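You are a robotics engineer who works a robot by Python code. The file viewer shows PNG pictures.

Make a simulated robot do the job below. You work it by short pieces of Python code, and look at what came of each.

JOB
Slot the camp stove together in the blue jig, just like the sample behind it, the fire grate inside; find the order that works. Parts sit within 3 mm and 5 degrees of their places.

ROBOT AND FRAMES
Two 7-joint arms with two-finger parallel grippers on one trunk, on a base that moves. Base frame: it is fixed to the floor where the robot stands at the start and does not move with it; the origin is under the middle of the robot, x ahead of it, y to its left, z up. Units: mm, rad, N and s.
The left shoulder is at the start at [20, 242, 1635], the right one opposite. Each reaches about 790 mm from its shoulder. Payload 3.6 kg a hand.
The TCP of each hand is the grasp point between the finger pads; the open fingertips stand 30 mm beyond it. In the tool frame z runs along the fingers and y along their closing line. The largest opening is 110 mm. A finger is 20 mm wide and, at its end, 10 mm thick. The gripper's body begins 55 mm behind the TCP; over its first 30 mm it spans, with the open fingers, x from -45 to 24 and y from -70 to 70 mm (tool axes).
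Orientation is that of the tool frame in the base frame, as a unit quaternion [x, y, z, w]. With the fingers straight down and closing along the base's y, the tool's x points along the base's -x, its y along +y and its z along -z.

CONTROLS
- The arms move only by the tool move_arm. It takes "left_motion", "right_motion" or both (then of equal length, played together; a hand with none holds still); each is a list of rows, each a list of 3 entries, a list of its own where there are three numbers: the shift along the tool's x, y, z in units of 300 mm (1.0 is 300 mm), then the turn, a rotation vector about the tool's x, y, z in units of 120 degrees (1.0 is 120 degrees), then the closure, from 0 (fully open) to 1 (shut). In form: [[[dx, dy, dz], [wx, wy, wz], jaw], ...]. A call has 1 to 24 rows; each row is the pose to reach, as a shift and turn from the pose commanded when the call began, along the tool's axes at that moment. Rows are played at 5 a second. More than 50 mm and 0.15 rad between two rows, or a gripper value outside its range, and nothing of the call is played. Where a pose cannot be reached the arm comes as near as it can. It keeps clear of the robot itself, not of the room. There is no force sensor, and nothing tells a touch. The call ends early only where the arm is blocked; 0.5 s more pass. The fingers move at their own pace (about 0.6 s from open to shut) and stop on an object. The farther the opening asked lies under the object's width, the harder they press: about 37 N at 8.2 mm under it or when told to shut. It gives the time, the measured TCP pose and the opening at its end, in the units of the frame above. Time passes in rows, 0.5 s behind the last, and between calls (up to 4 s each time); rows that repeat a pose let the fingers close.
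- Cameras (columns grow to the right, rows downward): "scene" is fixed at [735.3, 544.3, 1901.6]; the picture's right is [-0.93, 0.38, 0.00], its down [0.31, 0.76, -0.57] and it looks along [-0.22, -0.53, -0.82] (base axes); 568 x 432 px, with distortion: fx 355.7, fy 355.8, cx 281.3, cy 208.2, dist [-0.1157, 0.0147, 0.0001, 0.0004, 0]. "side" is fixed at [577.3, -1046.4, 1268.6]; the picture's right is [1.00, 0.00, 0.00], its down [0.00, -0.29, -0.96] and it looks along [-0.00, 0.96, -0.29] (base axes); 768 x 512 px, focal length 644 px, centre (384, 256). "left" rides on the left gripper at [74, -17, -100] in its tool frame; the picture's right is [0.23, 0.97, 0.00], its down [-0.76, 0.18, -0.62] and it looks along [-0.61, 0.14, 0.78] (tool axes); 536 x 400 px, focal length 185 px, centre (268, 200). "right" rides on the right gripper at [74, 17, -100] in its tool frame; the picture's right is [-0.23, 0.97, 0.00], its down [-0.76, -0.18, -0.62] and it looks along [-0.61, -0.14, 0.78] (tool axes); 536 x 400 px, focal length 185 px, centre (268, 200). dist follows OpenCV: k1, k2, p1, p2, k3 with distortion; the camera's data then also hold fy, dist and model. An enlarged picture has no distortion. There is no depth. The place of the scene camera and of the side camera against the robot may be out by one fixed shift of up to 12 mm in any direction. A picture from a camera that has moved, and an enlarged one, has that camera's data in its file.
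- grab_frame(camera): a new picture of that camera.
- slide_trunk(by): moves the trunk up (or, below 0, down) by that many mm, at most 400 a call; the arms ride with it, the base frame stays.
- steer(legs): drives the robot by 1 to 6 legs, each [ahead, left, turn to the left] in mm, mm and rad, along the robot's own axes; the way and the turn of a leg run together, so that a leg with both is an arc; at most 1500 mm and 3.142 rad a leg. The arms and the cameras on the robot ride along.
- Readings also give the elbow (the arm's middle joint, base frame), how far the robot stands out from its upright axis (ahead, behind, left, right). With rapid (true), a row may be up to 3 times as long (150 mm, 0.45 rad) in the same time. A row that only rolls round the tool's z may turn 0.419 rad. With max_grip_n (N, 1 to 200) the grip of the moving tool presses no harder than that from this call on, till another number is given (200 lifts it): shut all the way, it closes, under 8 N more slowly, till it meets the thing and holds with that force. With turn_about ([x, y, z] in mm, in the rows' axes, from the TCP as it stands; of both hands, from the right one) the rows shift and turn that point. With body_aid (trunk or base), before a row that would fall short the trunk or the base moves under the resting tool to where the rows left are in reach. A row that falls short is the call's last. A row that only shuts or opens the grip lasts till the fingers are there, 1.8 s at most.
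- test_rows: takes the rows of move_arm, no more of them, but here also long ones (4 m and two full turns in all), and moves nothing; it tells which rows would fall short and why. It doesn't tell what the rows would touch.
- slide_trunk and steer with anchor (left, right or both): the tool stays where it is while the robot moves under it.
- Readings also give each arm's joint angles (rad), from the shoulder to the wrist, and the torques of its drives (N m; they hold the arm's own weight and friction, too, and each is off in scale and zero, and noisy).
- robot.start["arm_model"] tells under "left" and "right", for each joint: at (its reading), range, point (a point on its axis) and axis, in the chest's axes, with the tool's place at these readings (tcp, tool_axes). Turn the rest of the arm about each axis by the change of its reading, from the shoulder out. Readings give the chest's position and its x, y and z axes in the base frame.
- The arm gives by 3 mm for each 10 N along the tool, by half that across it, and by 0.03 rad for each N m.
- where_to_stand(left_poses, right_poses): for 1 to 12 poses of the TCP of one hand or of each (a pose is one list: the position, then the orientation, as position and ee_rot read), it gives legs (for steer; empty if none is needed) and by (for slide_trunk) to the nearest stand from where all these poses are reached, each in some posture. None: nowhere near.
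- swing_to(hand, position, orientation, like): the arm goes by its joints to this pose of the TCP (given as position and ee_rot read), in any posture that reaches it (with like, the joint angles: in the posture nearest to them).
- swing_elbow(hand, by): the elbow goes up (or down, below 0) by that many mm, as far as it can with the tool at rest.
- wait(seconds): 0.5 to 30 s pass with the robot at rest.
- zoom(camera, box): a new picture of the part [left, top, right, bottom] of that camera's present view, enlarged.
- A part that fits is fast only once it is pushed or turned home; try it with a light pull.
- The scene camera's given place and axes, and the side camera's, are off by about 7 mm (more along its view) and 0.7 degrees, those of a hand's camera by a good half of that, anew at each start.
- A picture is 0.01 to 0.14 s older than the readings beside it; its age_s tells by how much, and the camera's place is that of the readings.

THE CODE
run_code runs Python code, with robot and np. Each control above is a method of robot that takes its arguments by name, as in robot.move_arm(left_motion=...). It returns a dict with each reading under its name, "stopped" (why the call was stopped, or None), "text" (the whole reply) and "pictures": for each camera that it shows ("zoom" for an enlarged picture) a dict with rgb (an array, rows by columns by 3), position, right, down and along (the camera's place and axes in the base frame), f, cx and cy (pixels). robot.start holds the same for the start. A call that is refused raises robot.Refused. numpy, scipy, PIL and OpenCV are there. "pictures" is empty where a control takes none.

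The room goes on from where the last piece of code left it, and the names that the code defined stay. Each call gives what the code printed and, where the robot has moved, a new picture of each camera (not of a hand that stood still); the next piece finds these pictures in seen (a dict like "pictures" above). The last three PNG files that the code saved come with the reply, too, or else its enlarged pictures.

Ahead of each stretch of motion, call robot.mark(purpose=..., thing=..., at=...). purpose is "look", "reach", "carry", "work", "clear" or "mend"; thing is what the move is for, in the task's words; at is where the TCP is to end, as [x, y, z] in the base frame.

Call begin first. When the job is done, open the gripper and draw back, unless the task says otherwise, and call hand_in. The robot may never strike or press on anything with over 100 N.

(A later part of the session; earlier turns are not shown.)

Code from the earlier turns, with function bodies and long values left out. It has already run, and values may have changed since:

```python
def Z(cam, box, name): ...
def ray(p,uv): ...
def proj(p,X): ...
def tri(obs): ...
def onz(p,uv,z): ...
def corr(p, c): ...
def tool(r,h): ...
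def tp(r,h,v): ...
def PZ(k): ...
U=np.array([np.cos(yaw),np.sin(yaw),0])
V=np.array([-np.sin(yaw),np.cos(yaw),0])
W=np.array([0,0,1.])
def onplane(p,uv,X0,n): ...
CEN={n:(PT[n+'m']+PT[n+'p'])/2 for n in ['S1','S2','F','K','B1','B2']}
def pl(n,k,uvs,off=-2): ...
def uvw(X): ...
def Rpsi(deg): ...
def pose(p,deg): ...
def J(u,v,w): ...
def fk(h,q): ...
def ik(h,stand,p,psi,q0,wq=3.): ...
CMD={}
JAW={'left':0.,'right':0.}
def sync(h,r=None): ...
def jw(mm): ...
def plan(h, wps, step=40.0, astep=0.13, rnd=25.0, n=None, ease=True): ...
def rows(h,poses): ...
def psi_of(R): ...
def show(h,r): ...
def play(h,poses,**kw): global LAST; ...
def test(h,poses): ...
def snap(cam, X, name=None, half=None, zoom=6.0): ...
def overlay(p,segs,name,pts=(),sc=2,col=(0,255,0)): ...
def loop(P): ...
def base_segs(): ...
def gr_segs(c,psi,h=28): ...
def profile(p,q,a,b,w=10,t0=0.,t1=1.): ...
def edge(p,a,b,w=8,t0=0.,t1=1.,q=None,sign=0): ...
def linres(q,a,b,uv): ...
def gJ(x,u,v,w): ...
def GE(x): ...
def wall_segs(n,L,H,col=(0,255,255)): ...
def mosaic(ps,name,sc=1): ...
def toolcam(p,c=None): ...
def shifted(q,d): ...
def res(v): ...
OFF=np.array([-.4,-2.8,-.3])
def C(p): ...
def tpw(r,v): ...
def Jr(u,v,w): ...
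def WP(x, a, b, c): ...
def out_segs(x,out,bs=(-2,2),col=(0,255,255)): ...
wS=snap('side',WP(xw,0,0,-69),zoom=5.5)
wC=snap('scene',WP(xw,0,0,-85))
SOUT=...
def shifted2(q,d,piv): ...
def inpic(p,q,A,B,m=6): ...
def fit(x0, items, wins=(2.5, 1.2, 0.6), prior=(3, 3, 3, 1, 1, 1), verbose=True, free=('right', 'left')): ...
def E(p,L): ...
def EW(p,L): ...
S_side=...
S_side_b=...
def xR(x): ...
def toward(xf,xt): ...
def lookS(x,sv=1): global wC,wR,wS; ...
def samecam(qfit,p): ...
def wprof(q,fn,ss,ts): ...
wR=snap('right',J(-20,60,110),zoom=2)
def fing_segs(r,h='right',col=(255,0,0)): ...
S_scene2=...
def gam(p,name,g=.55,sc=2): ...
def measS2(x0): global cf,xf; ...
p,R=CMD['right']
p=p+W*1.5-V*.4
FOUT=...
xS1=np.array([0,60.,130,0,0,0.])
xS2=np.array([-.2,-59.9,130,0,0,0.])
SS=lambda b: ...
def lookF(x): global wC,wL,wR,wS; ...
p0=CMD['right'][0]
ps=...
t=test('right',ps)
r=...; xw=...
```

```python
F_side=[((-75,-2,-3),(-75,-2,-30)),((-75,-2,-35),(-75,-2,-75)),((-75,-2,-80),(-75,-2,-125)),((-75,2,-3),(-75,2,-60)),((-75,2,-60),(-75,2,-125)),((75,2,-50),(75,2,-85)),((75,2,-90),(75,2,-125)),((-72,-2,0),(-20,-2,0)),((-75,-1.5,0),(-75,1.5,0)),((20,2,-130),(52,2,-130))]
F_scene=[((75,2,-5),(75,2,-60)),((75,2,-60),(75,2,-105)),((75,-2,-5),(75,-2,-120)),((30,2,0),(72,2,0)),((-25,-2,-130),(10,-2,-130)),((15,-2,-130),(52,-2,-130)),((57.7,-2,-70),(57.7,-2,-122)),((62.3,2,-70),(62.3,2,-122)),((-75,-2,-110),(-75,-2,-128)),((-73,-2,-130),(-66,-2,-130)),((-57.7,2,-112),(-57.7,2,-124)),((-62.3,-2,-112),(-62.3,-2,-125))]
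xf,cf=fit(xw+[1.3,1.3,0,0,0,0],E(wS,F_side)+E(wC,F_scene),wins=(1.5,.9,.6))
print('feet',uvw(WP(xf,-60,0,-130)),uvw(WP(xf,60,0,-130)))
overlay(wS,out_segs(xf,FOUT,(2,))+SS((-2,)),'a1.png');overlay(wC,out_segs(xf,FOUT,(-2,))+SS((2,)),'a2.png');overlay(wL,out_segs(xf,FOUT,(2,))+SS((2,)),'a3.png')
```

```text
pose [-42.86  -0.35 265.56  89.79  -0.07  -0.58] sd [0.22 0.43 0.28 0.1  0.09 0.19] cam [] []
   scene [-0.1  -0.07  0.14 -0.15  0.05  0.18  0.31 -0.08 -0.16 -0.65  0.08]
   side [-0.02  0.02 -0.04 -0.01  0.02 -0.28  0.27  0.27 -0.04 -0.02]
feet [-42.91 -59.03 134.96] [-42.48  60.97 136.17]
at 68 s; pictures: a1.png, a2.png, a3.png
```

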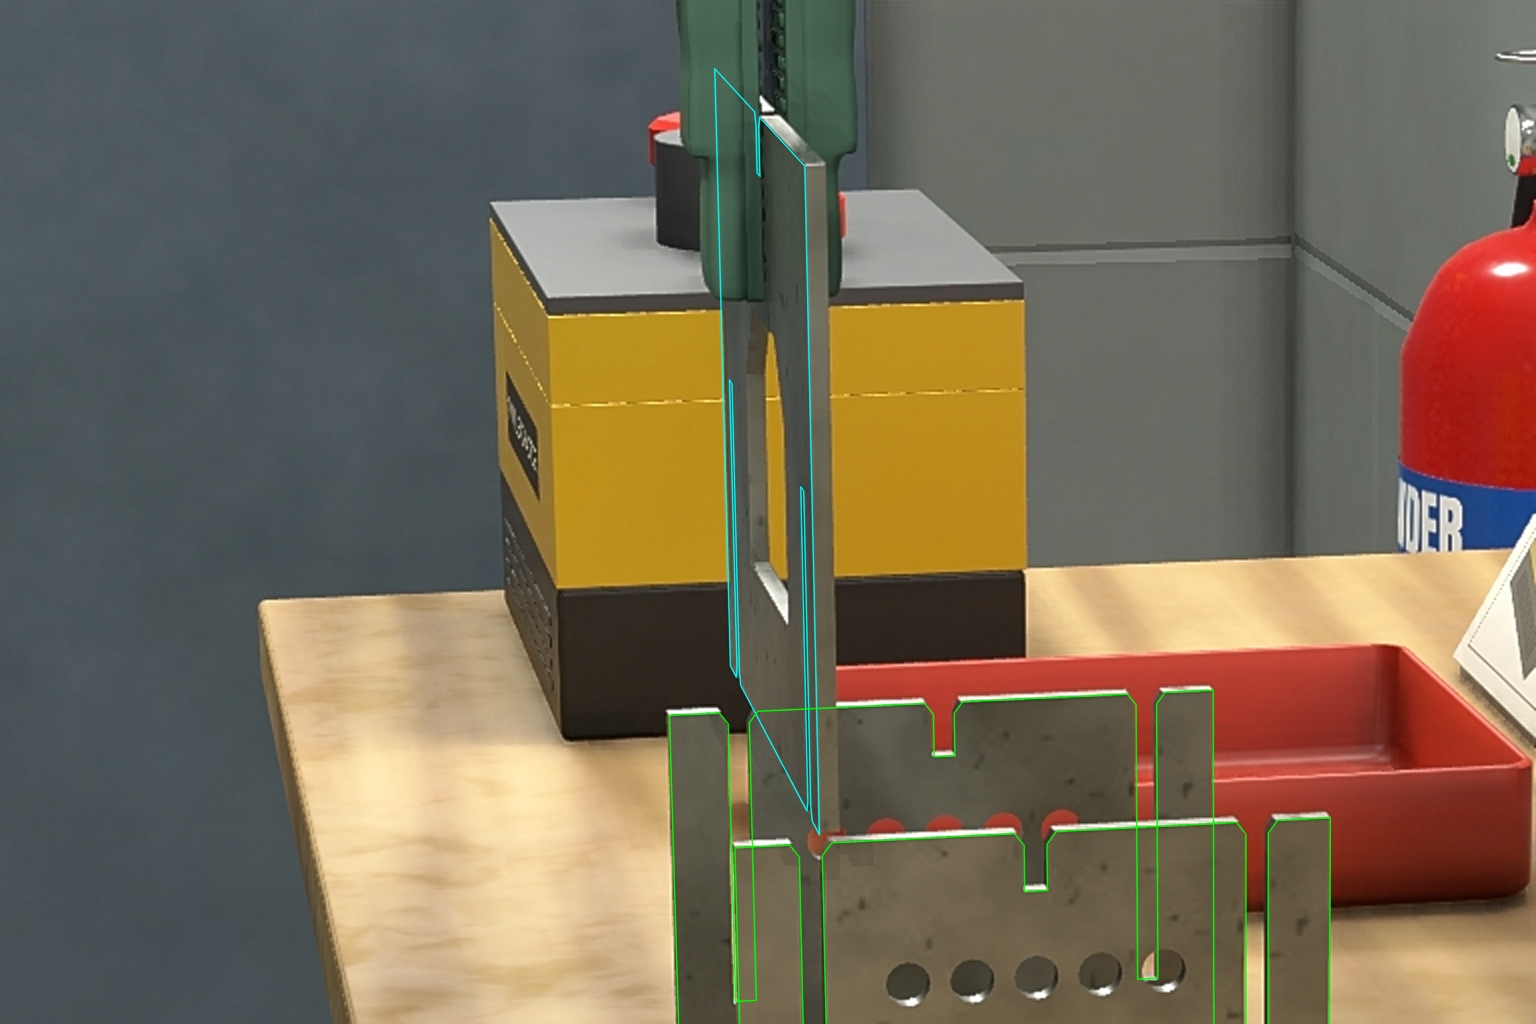

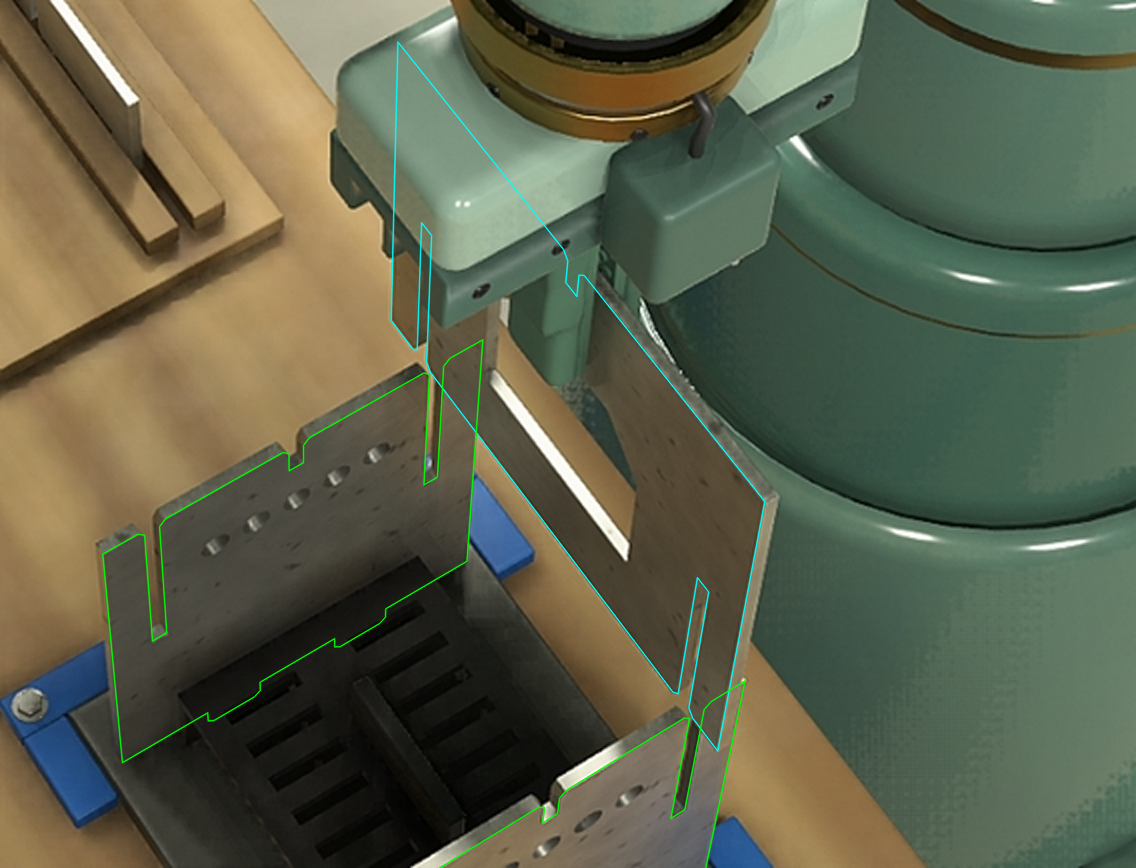

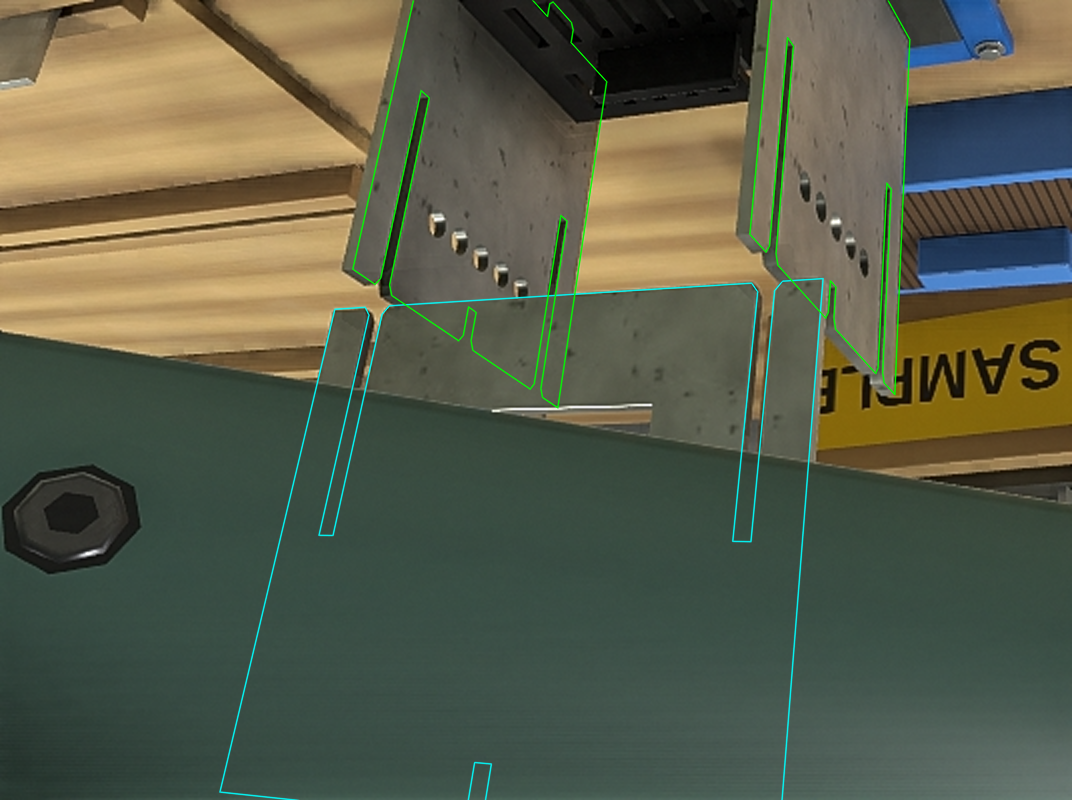

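```python
F_left=[((-50,2,-130),(-10,2,-130)),((0,2,-130),(50,2,-130)),((-75,2,-127),(-75,2,-105)),((75,-2,-127),(75,-2,-85)),((-57.7,2,-125),(-57.7,2,-105)),((62.3,2,-125),(62.3,2,-85)),((57.7,-2,-125),(57.7,-2,-85)),((-73,2,-130),(-66,2,-130))]
S_left=[((-60,58,70),(-60,58,125)),((-60,58,10),(-60,58,65)),((60,62,10),(60,62,60)),((60,62,65),(60,62,120)),((-60.2,-61.9,70),(-60.2,-61.9,125)),((-60.2,-61.9,10),(-60.2,-61.9,65)),((59.8,-57.9,35),(59.8,-57.9,85)),((-58,-61.9,130),(-51,-61.9,130)),((-58,58,130),(-51,58,130)),((-42.7,62,70),(-42.7,62,122))]
F_hand=[((-72,-2,0),(-50,-2,0)),((-48,-2,0),(-25,-2,0)),((-72,2,0),(-50,2,0)),((-48,2,0),(-25,2,0)),((-75,-1.5,0),(-75,1.5,0)),((-75,2,-5),(-75,2,-60)),((-75,2,-65),(-75,2,-125)),((-52,2,-130),(-25,2,-130)),((-20,2,-130),(30,2,-130)),((-73,2,-130),(-66,2,-130))]
S_hand2=[((8,-57.9,130),(38,-57.9,130)),((-60.2,-61.5,130),(-60.2,-58.3,130)),((-58,-57.9,130),(-51,-57.9,130)),((-40,-80,0),(35,-80,0)),((-65,-40,0),(-65,30,0)),((65,-40,0),(65,30,0)),((-60,58,10),(-60,58,120))]
x0=np.array([-42.9,0,265.6,89.8,0,-.3])
xf,cf=fit(x0,E(wS,F_side)+E(wC,F_scene)+E(wL,F_left)+EW(wL,S_left),wins=(1.5,.9,.6))
print('feet',uvw(WP(xf,-60,0,-130)),uvw(WP(xf,60,0,-130)))
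xf,cf=fit(xf,E(wS,F_side)+E(wC,F_scene)+E(wL,F_left)+EW(wL,S_left)+E(wR,F_hand)+EW(wR,S_hand2),wins=(1.8,1.2,.8,.6))
print('feet',uvw(WP(xf,-60,0,-130)),uvw(WP(xf,60,0,-130)))
overlay(cf(wR),out_segs(xf,FOUT,(2,))+SS((-2,)),'a1.png');overlay(cf(wL),out_segs(xf,FOUT,(2,))+SS((2,)),'a3.png')
```

```text
pose [-42.74  -0.01 265.64  89.74  -0.03  -0.36] sd [0.16 0.32 0.18 0.08 0.07 0.16] cam ['left'] [-0.56 -0.85  0.91  2.08  1.04  2.02]
   left [ 0.    0.03 -0.28 -0.03  0.7   0.1   0.06  0.07 -0.04  0.02 -0.06  0.12 -0.03 -0.03 -0.08]
   scene [-0.06 -0.13  0.11 -0.27  0.05  0.1   0.2  -0.12 -0.02 -0.67  0.  ]
   side [-0.01  0.02 -0.05 -0.    0.01 -0.14  0.38  0.05 -0.46 -0.05]
feet [-42.94 -59.2  135.27] [-42.39  60.8  136.01]
pose [-42.76  -0.11 265.64  89.76  -0.01  -0.35] sd [0.14 0.23 0.18 0.08 0.06 0.11] cam ['left', 'right'] [-0.92 -0.96  0.37  2.61 -0.74  2.01 -0.   -0.36 -0.79  4.39 -0.27 -0.53]
   left [ 0.01  0.02 -0.34 -0.05  0.68  0.05  0.03  0.07 -0.05  0.03 -0.02  0.11 -0.02 -0.02 -0.05]
   right [-0.03  0.02  0.18 -0.02  0.04 -0.03 -0.04 -0.02 -0.15 -0.01 -0.09  0.04 -0.04  0.09 -0.07  0.02  0.31]
   scene [-0.11 -0.17  0.08 -0.25  0.11  0.16  0.16 -0.16  0.03 -0.69 -0.04]
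   side [ 0.    0.02 -0.06  0.    0.   -0.19  0.33  0.05 -0.46  0.02]
feet [-42.98 -59.32 135.27] [-42.47  60.68 136.  ]
at 68 s; pictures: a1.png, a3.png
```

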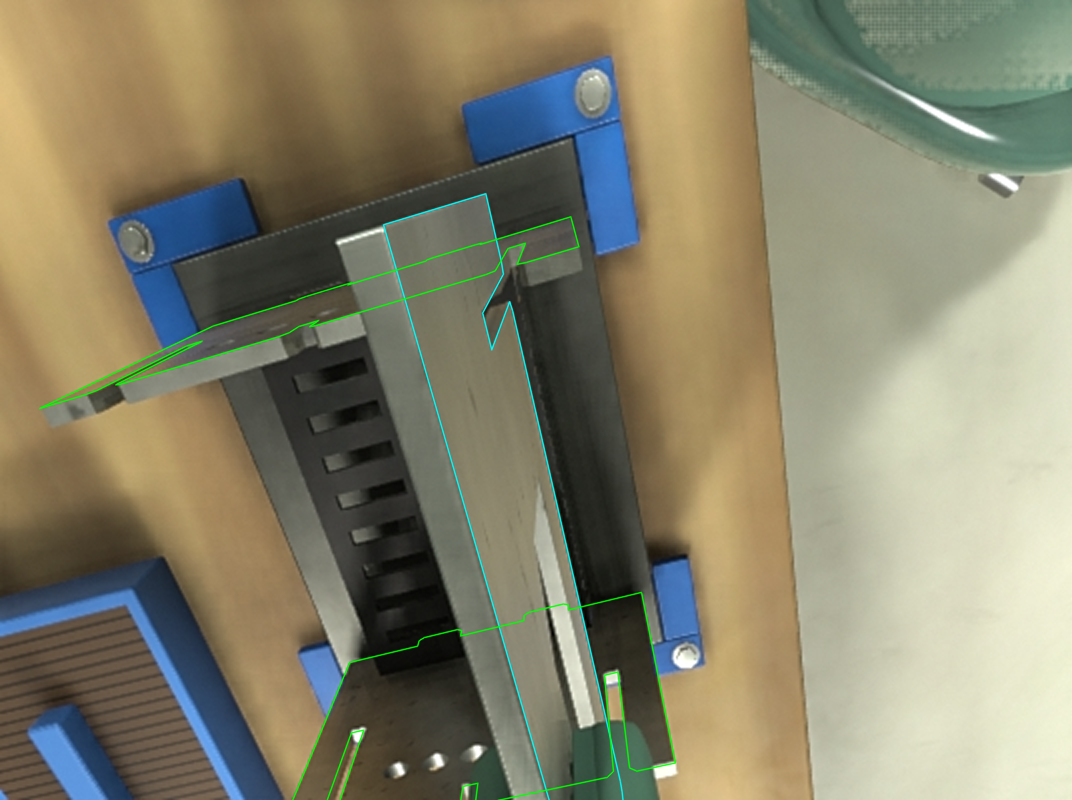

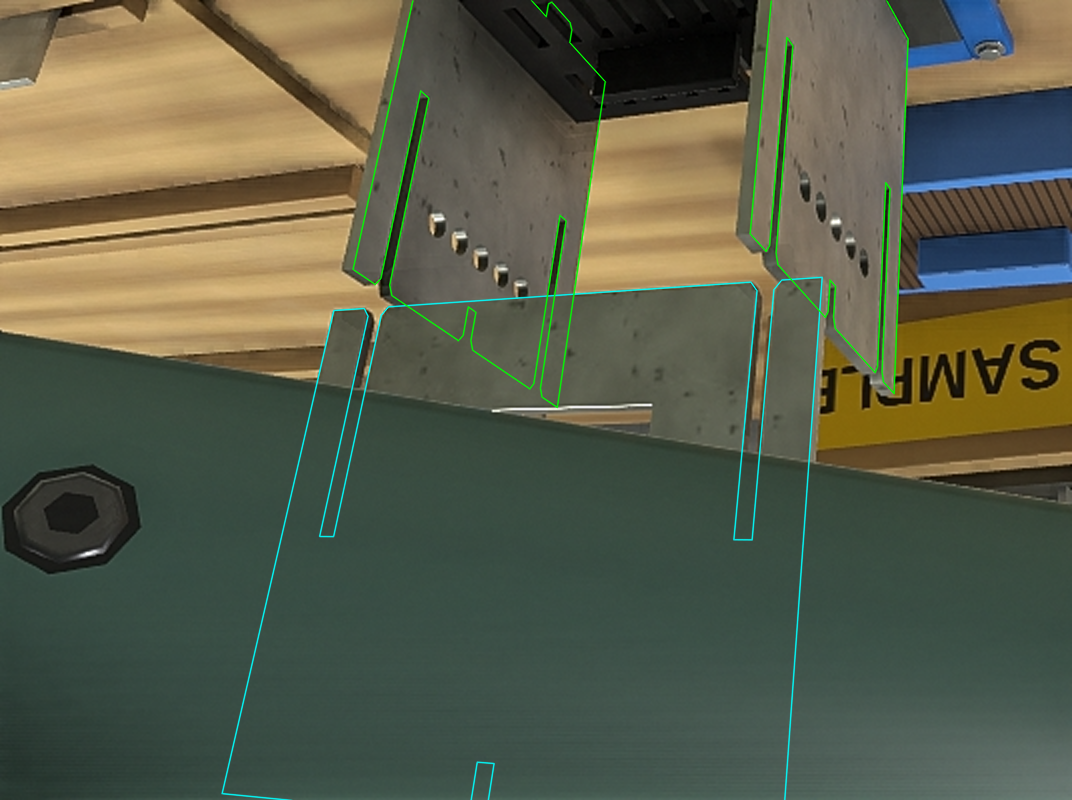

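```python
robot.mark(purpose='work',thing='front wall',at=[float(x) for x in Jr(-45,0,124)])
xt=np.array([-45.1,0,263.5,90,0,0.])
p1,R1=toward(xf,xt)
ps=[(p1+W*1.2,R1,1.)]+[(p1-W*d,R1,1.) for d in (0,2.5,6,11,20,32,45,56,61.5)]
r=play('right',ps)
x0=np.array([-45.1,0,202,90,0,0.]);lookF(x0)
overlay(wS,out_segs(x0,FOUT,(2,))+SS((-2,)),'a1.png');overlay(wC,out_segs(x0,FOUT,(-2,))+SS((2,)),'a2.png');overlay(wL,out_segs(x0,FOUT,(2,))+SS((2,)),'a3.png')
```

```text
right t 70.9 uvw [-47.58   2.79 198.4 ] meas-cmd [-2.14  0.05  2.73] rot err mrad [ 0.73  3.91 -4.38] w 3.9 stopped None
   q [0.895, 0.728, -0.96, 2.054, 2.035, -2.388, 1.395] tau [9.99, 2.63, 8.83, 4.74, 0.37, 0.37, -0.04] chest [164.6, -130.6, 1327.4]
at 71 s; pictures: scene, right, side, a1.png, a2.png, a3.png
```

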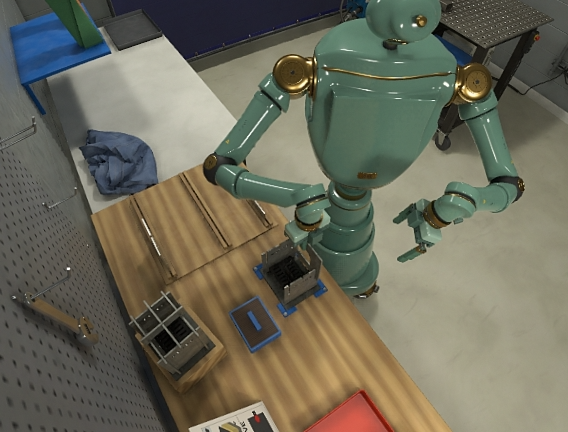

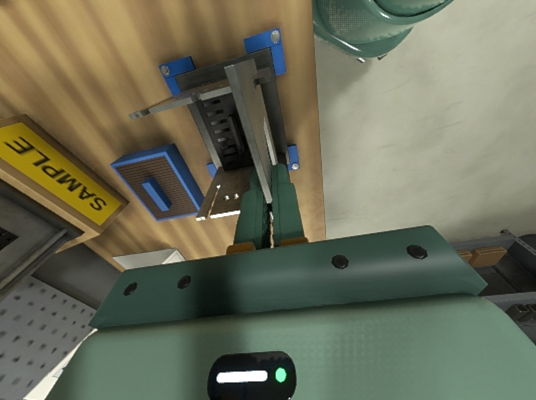

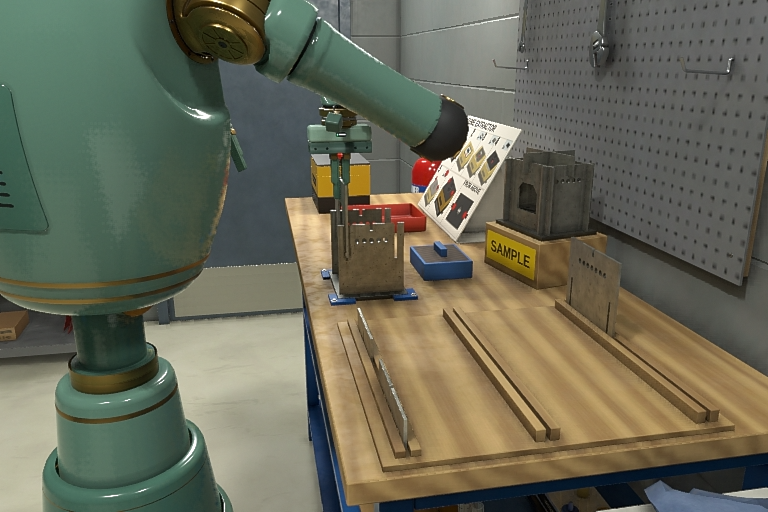

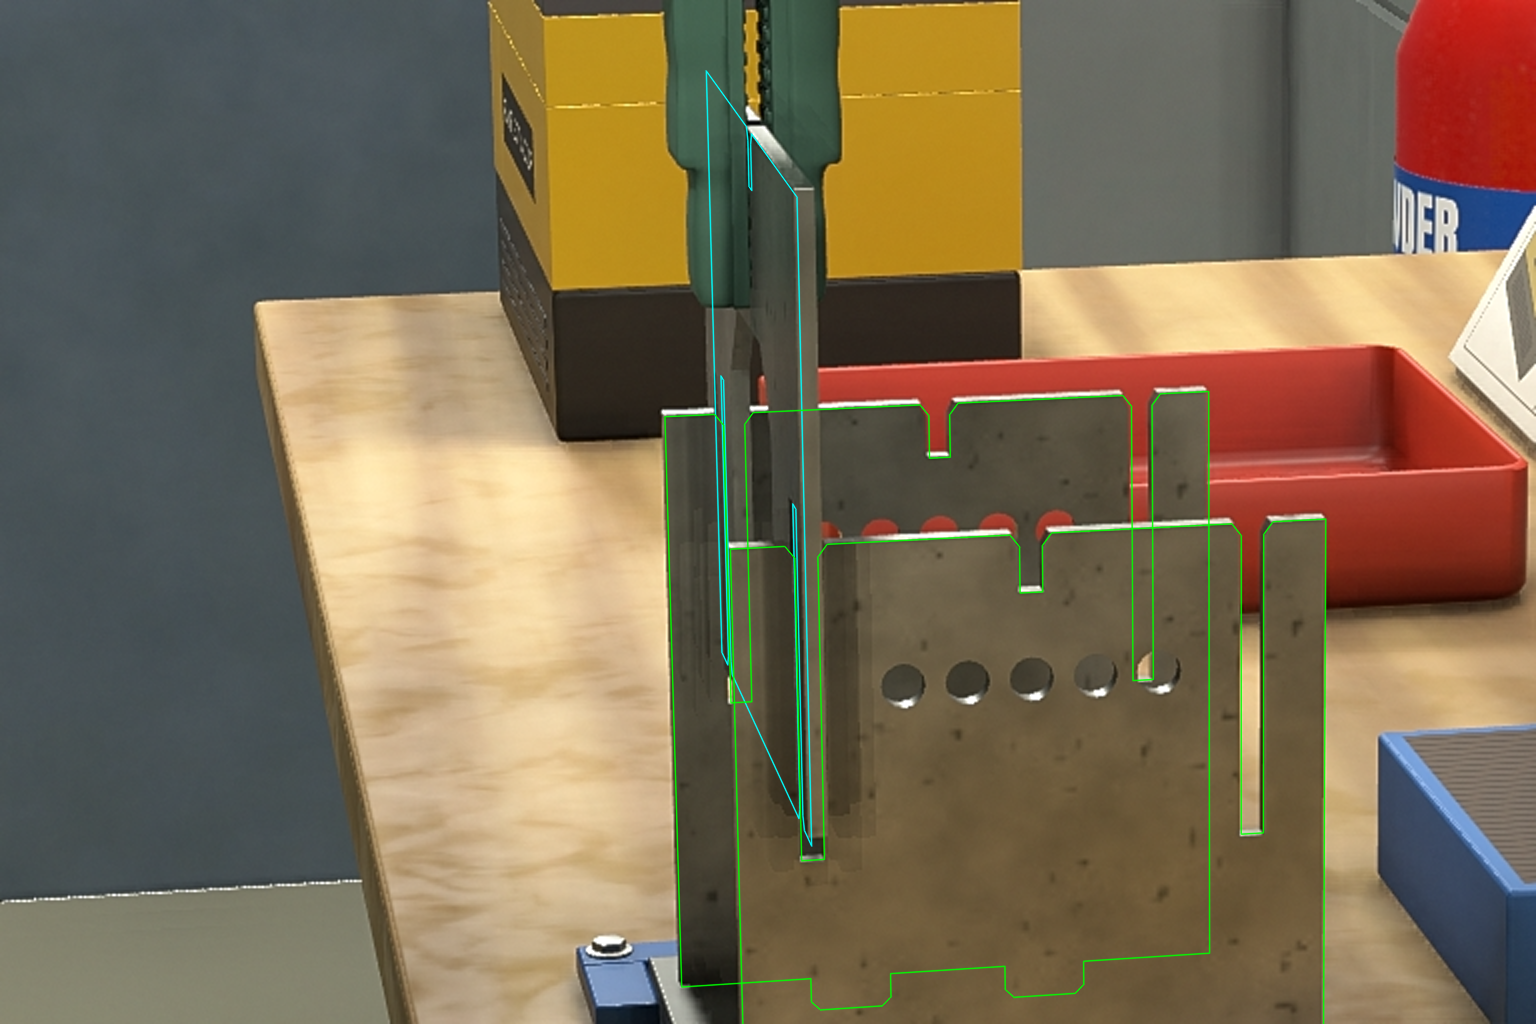

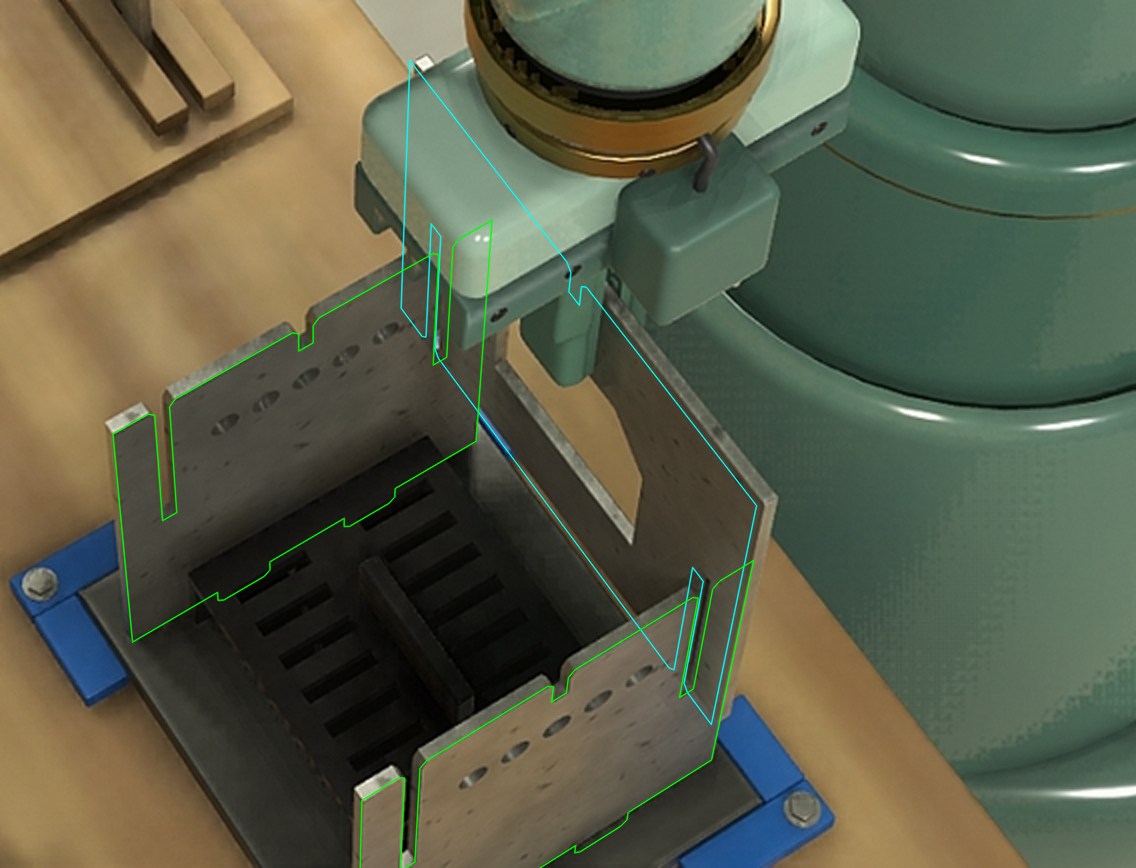

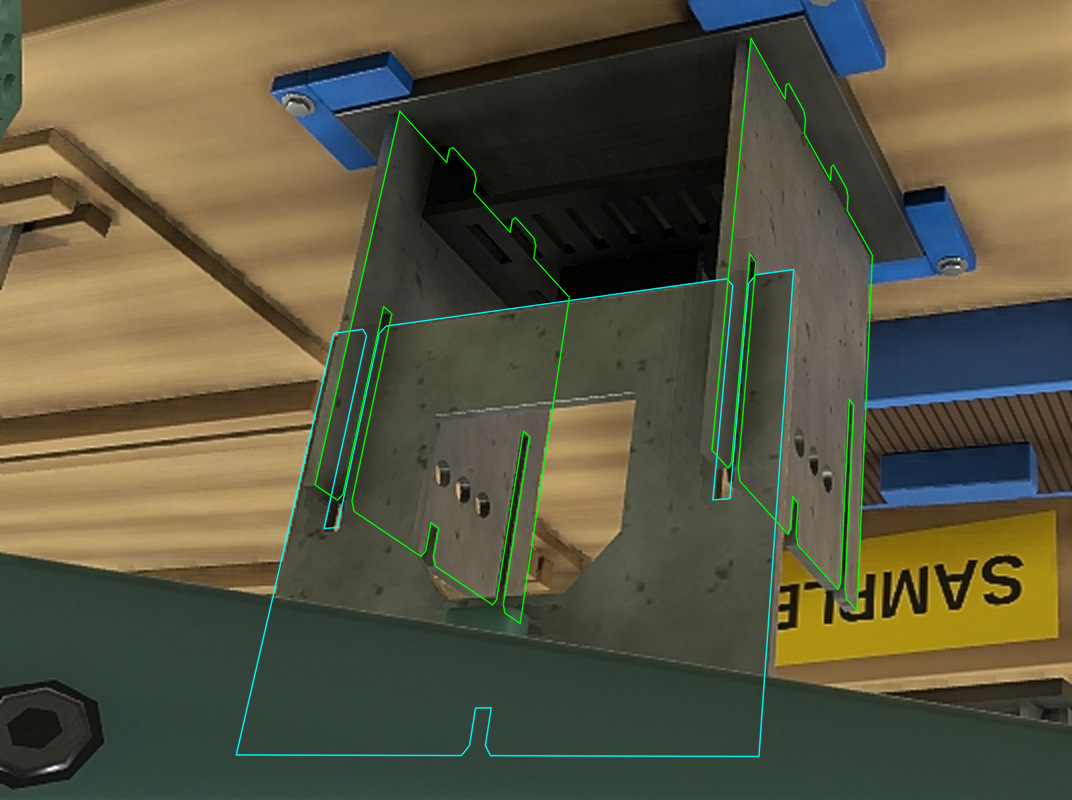

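```python
F_side2=[((-75,-2,-3),(-75,-2,-30)),((-75,-2,-40),(-75,-2,-70)),((-75,2,-3),(-75,2,-60)),((75,2,-50),(75,2,-72)),((-72,-2,0),(-20,-2,0)),((-75,-1.5,0),(-75,1.5,0)),((-75,-1.5,-130),(-75,1.5,-130))]
F_scene2=[((75,2,-5),(75,2,-60)),((75,2,-60),(75,2,-120)),((75,-2,-5),(75,-2,-30)),((30,2,0),(72,2,0)),((-30,-2,-130),(10,-2,-130)),((-73,2,0),(-69,2,0)),((-73,-2,0),(-69,-2,0)),((-75,-1.5,0),(-75,1.5,0))]
F_left2=[((-45,2,-130),(-10,2,-130)),((0,2,-130),(45,2,-130)),((-75,2,-75),(-75,2,-50)),((75,-2,-60),(75,-2,-30)),((-30,2,-97.7),(28,2,-97.7)),((32,2,-92),(32,2,-65))]
S_left2=[((-60,58,10),(-60,58,55)),((60,62,10),(60,62,60)),((60,62,65),(60,62,120)),((-60.2,-61.9,10),(-60.2,-61.9,55)),((-65,-40,0),(-65,40,0)),((-35,80,0),(35,80,0))]
S_hand3=[((8,-57.9,130),(38,-57.9,130)),((-60.2,-61.5,130),(-60.2,-58.3,130)),((-58,-57.9,130),(-51,-57.9,130)),((-40,-80,0),(35,-80,0)),((65,-40,0),(65,30,0)),((59.8,-61.5,130),(59.8,-58.3,130))]
x0=np.array([-46.,0,203.5,90.6,0,0.])
xf,cf=fit(x0,E(wS,F_side2)+E(wC,F_scene2)+E(wL,F_left2)+EW(wL,S_left2),wins=(1.5,.9,.6))
print('feet',uvw(WP(xf,-60,0,-130)),uvw(WP(xf,60,0,-130)))
xf,cf=fit(xf,E(wS,F_side2)+E(wC,F_scene2)+E(wL,F_left2)+EW(wL,S_left2)+E(wR,F_hand)+EW(wR,S_hand3),wins=(1.8,1.2,.8,.6))
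print('feet',uvw(WP(xf,-60,0,-130)),uvw(WP(xf,60,0,-130)),'slot tops',uvw(WP(xf,-60,0,-65)),uvw(WP(xf,60,0,-65)))
overlay(cf(wR),out_segs(xf,FOUT,(2,))+SS((-2,)),'a1.png');overlay(wC,out_segs(xf,FOUT,(-2,))+SS((2,)),'a2.png')
```

```text
pose [-45.97   1.55 202.92  90.38   0.07   0.41] sd [0.11 0.23 0.19 0.07 0.09 0.17] cam ['left'] [-0.47 -1.65  1.17  3.08  1.75  3.32]
   left [ 0.03  0.07  0.04 -0.01 -0.53 -0.01 -0.02  0.03 -0.08 -0.05 -0.09  0.15]
   scene [ 0.03  0.21 -0.    0.03  0.38 -0.02  0.32]
   side [-0.02 -0.01  0.05  0.13 -0.02  0.05 -0.  ]
feet [-45.73 -59.37  73.35] [-46.53  60.62  72.5 ]
pose [-45.94   1.52 203.    90.37   0.07   0.32] sd [0.1  0.16 0.14 0.07 0.08 0.1 ] cam ['left', 'right'] [-0.13 -1.51  1.72  2.94  3.15  3.08 -0.    0.29 -0.71  2.78 -2.94  0.77]
   left [ 0.04  0.04  0.04 -0.03 -0.5   0.02 -0.03  0.04 -0.08 -0.05 -0.07  0.14]
   right [-0.04 -0.01  0.13  0.29  0.01 -0.04  0.03  0.01  0.01  0.02 -0.07 -0.03  0.08 -0.03]
   scene [-0.    0.18  0.01  0.01  0.35 -0.05  0.33]
   side [-0.    0.    0.07  0.17 -0.05  0.09 -0.02]
feet [-45.7  -59.21  73.34] [-46.48  60.78  72.66] slot tops [-45.62 -58.84 138.34] [-46.4   61.15 137.66]
at 71 s; pictures: a1.png, a2.png
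```

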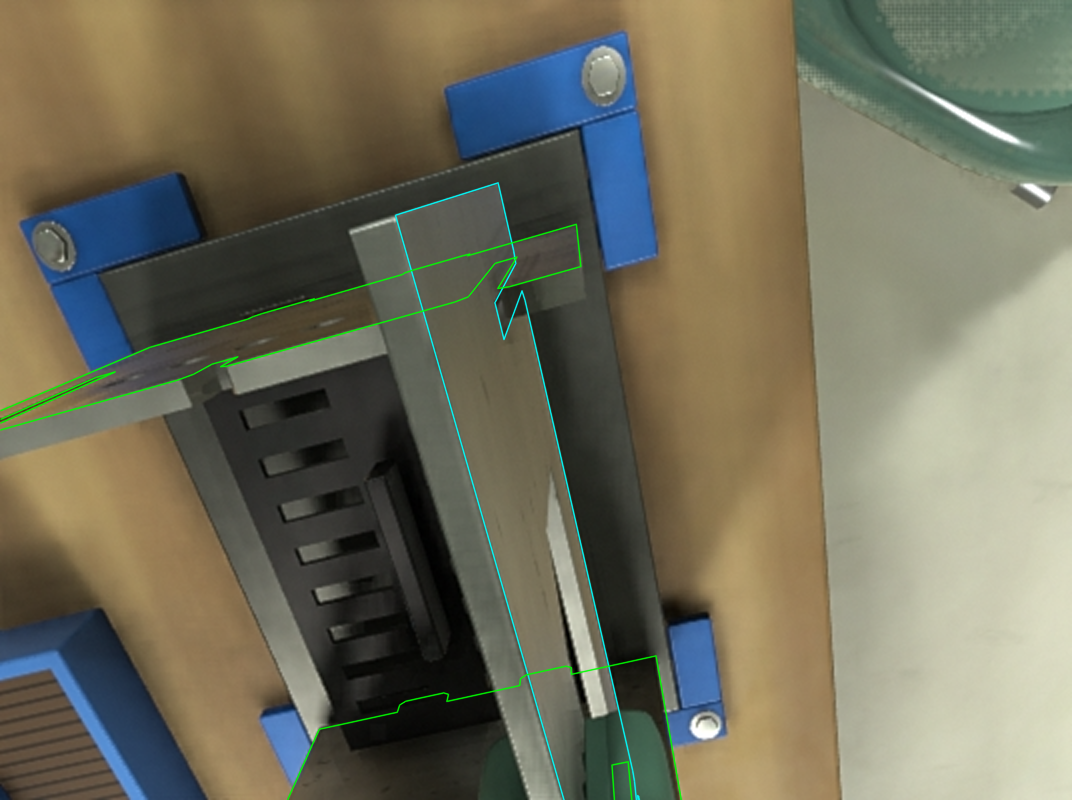

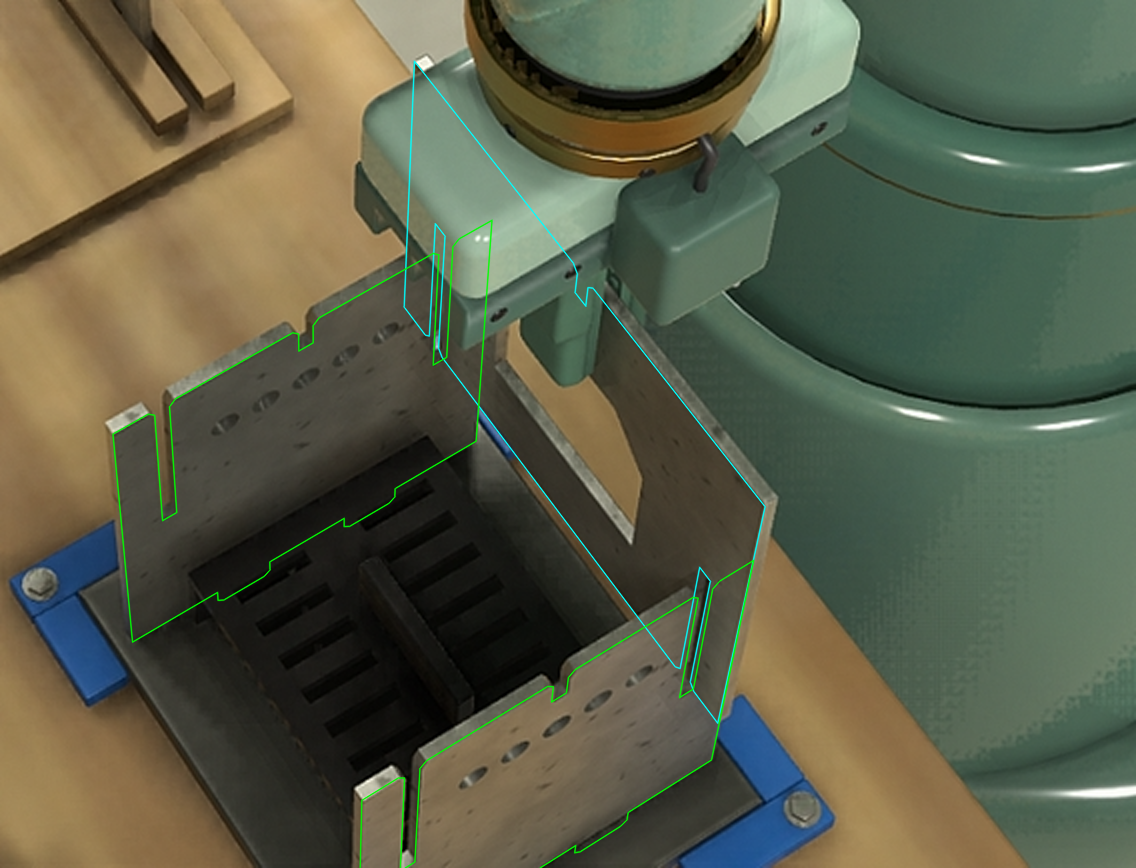

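```python
xt=np.array([-45.2,.25,203,90.05,0,0.05])
p1,R1=toward(xf,xt)
r=play('right',[(p1-W*d,R1,1.) for d in (1.5,4,7,10,14,19)])
lag=(np.array(r['right_position'])-CMD['right'][0])[2];print(lag)
if lag<4.5:
    r=play('right',[(p1-W*d,R1,1.) for d in (26,37,49,61,69,73,75.5)])
x0=np.array([-45.1,0,130,90,0,0.]);lookF(x0)
overlay(wS,out_segs(x0,FOUT,(2,))+SS((-2,)),'a1.png');overlay(wC,out_segs(x0,FOUT,(-2,))+SS((2,)),'a2.png');overlay(wL,out_segs(x0,FOUT,(2,))+SS((2,)),'a3.png')
```

```text
right t 72.5 uvw [-46.7   -0.63 177.9 ] meas-cmd [-2.   -2.14  1.24] rot err mrad [ 0.34  0.26 -1.57] w 3.9 stopped None
   q [0.824, 0.724, -0.934, 2.049, 1.944, -2.349, 1.342] tau [9.45, 4.46, 9.14, 4.71, 0.21, -0.19, -0.14] chest [164.5, -130.6, 1327.4]
1.2383753022047586
right t 74.1 uvw [-46.1    0.38 124.3 ] meas-cmd [-1.4  -1.13  4.14] rot err mrad [-1.19  1.53 -1.57] w 3.9 stopped None
   q [0.654, 0.661, -0.869, 1.967, 1.721, -2.274, 1.18] tau [7.0, 3.18, 5.44, 4.34, 0.41, 0.45, -0.09] chest [165.4, -131.5, 1327.1]
at 74 s; pictures: scene, right, side, a1.png, a2.png, a3.png
```

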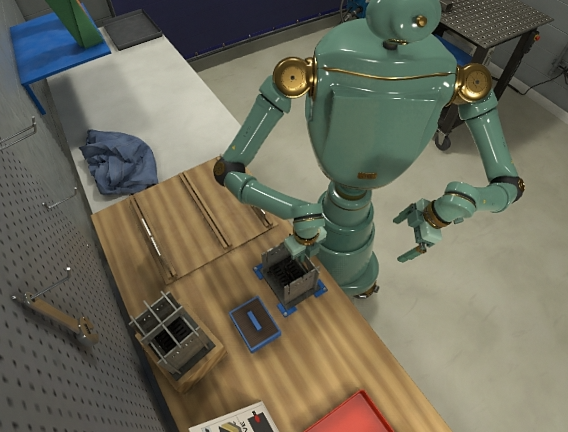

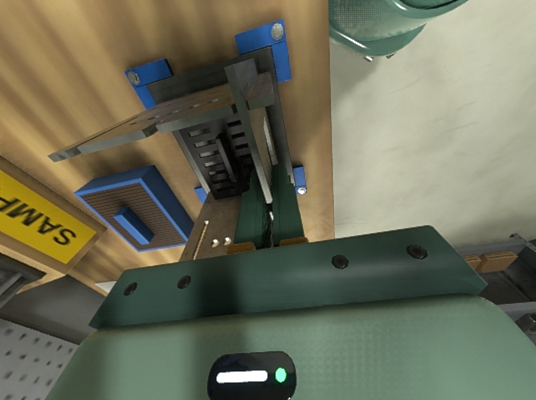

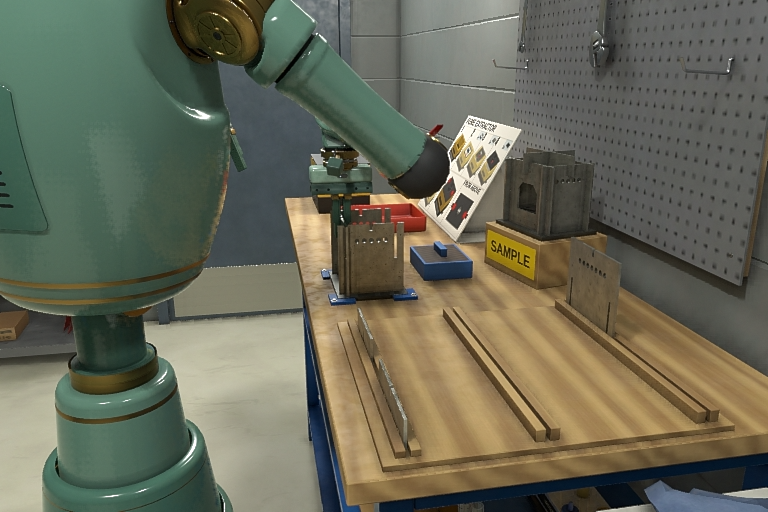

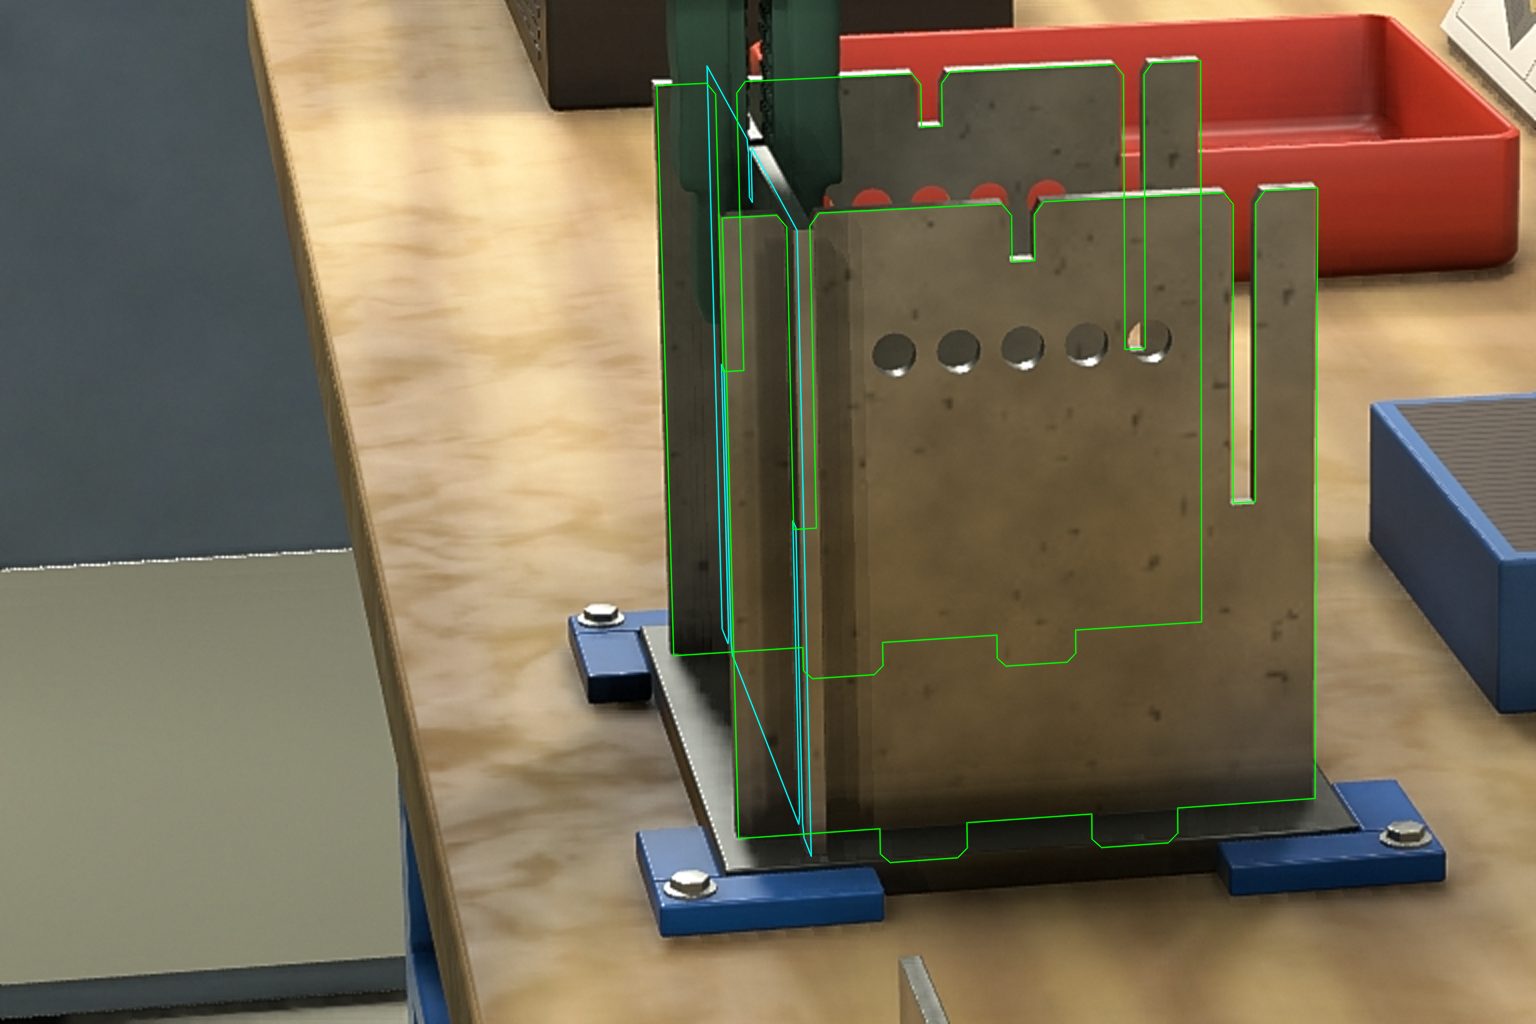

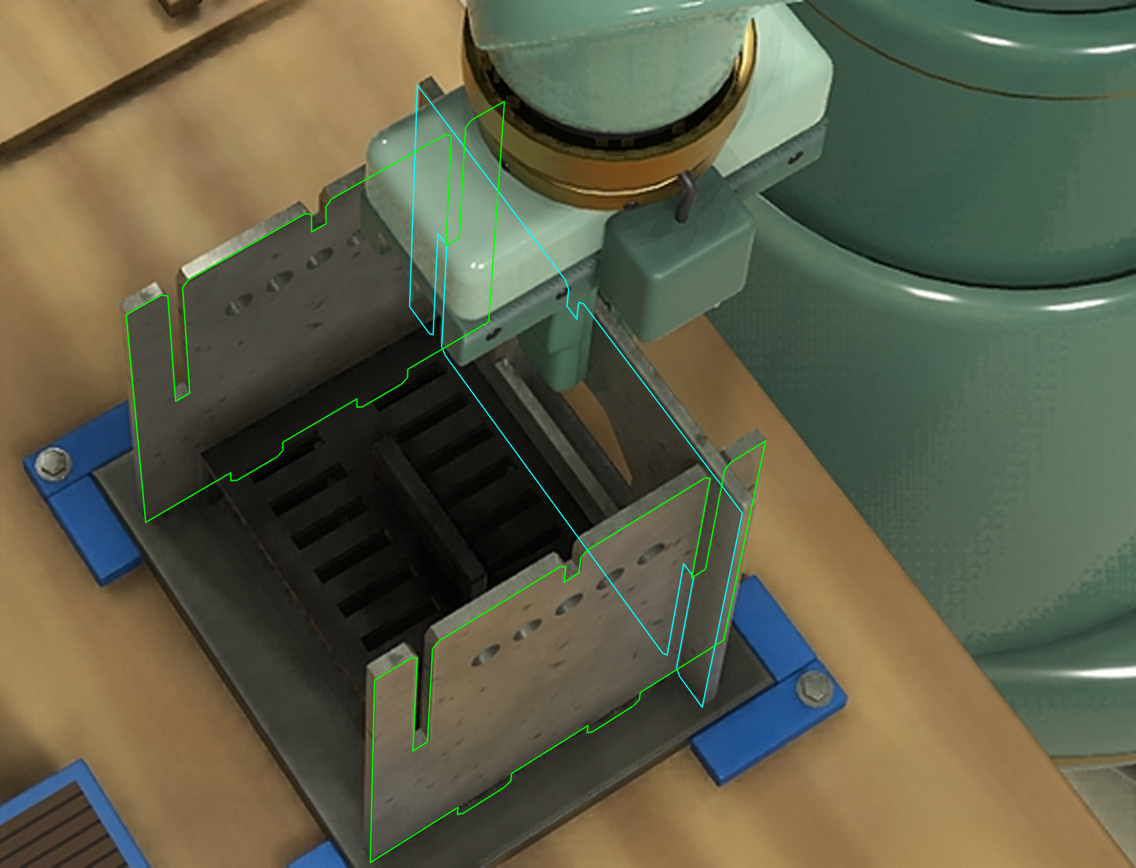

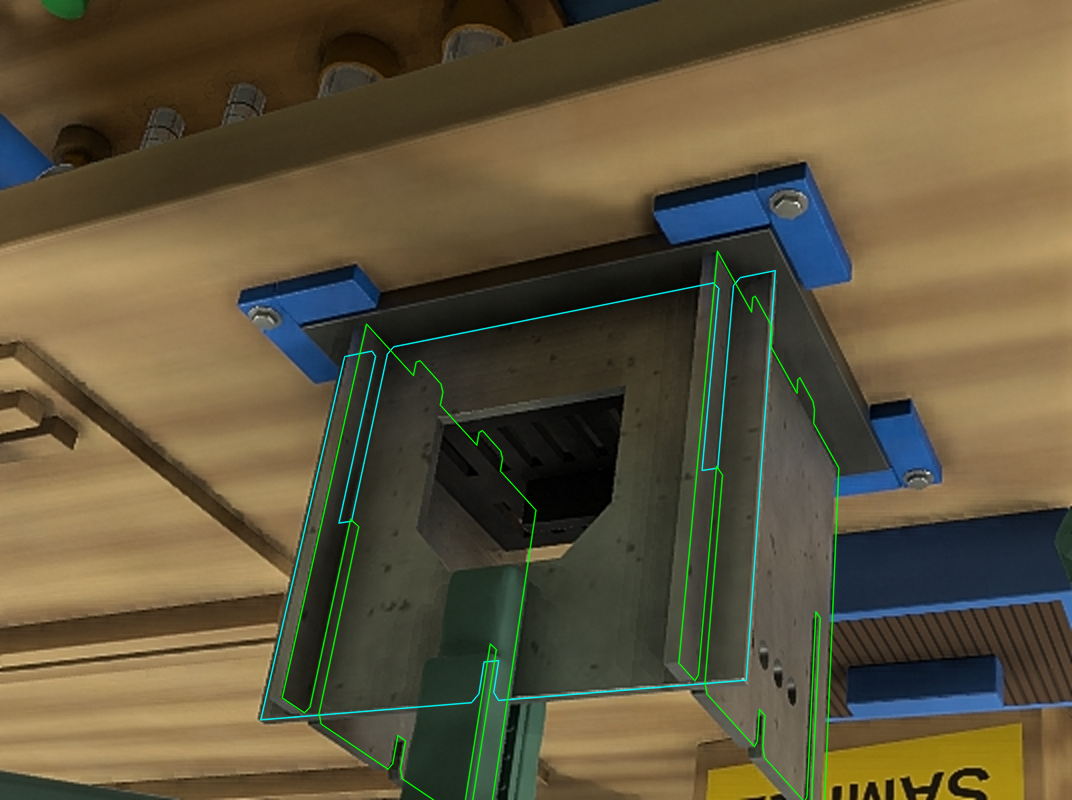

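```python
p,R=CMD['right'];p=p+W*2
robot.mark(purpose='clear',thing='front wall',at=[float(x) for x in p+W*60])
ps=[(p,R,1.),(p,R,jw(14)),(p,R,jw(30))];JAW['right']=jw(30)
ps+=plan('right',[(p+W*62,None,jw(34))],step=30)
r=play('right',ps)
g=CEN['K']-OFF+V*1.+U*1.2
robot.mark(purpose='reach',thing='back wall',at=[float(x) for x in g-W*8])
ps=plan('right',[(Jr(20,-45,198),None,None),(g+W*66,100.7,None),(g-W*9,None,None)],step=42,astep=.135,rnd=25)
print(len(ps));t=test('right',ps)
if 'every row' in t['text']: r=play('right',ps)
rC=snap('right',CEN['K'],zoom=1.3);overlay(rC,wall_segs('K',150,130)+fing_segs(r),'a1.png')
sB=snap('side',CEN['K']-W*20);overlay(sB,wall_segs('K',150,130)+fing_segs(r),'a2.png',sc=1)
print(uvw(tpw(r,[0,0,0])),uvw(CEN['K']))
xF=np.array([-45.1,0,130,90,0,0.])
cJ=snap('scene',J(0,0,70));overlay(cJ,SS((2,))+out_segs(xF,FOUT,(-2,)),'a3.png')
```

```text
right t 77.1 uvw [-46.6   -1.77 185.9 ] meas-cmd [-1.91 -3.28  1.74] rot err mrad [0.34 0.26 1.24] w 34.1 stopped None
   q [0.843, 0.728, -0.939, 2.059, 1.979, -2.37, 1.374] tau [7.67, 3.94, 8.08, 3.21, -0.12, -0.15, -0.18] chest [165.3, -131.6, 1327.2]
15
every row is in reach
right t 80.5 uvw [ 309.97 -288.97  124.4 ] meas-cmd [-2.03 -2.29  3.25] rot err mrad [1.28 1.54 2.61] w 34.1 stopped None
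   q [0.209, 1.166, -0.082, 1.141, 1.726, -1.791, -0.396] tau [4.83, 19.89, 7.94, 2.9, -0.19, -0.16, -0.14] chest [164.3, -131.9, 1328.0]
[ 309.06 -291.64  124.1 ] [ 309.89 -290.36  129.85]
at 80 s; pictures: scene, right, side, a1.png, a2.png, a3.png
```

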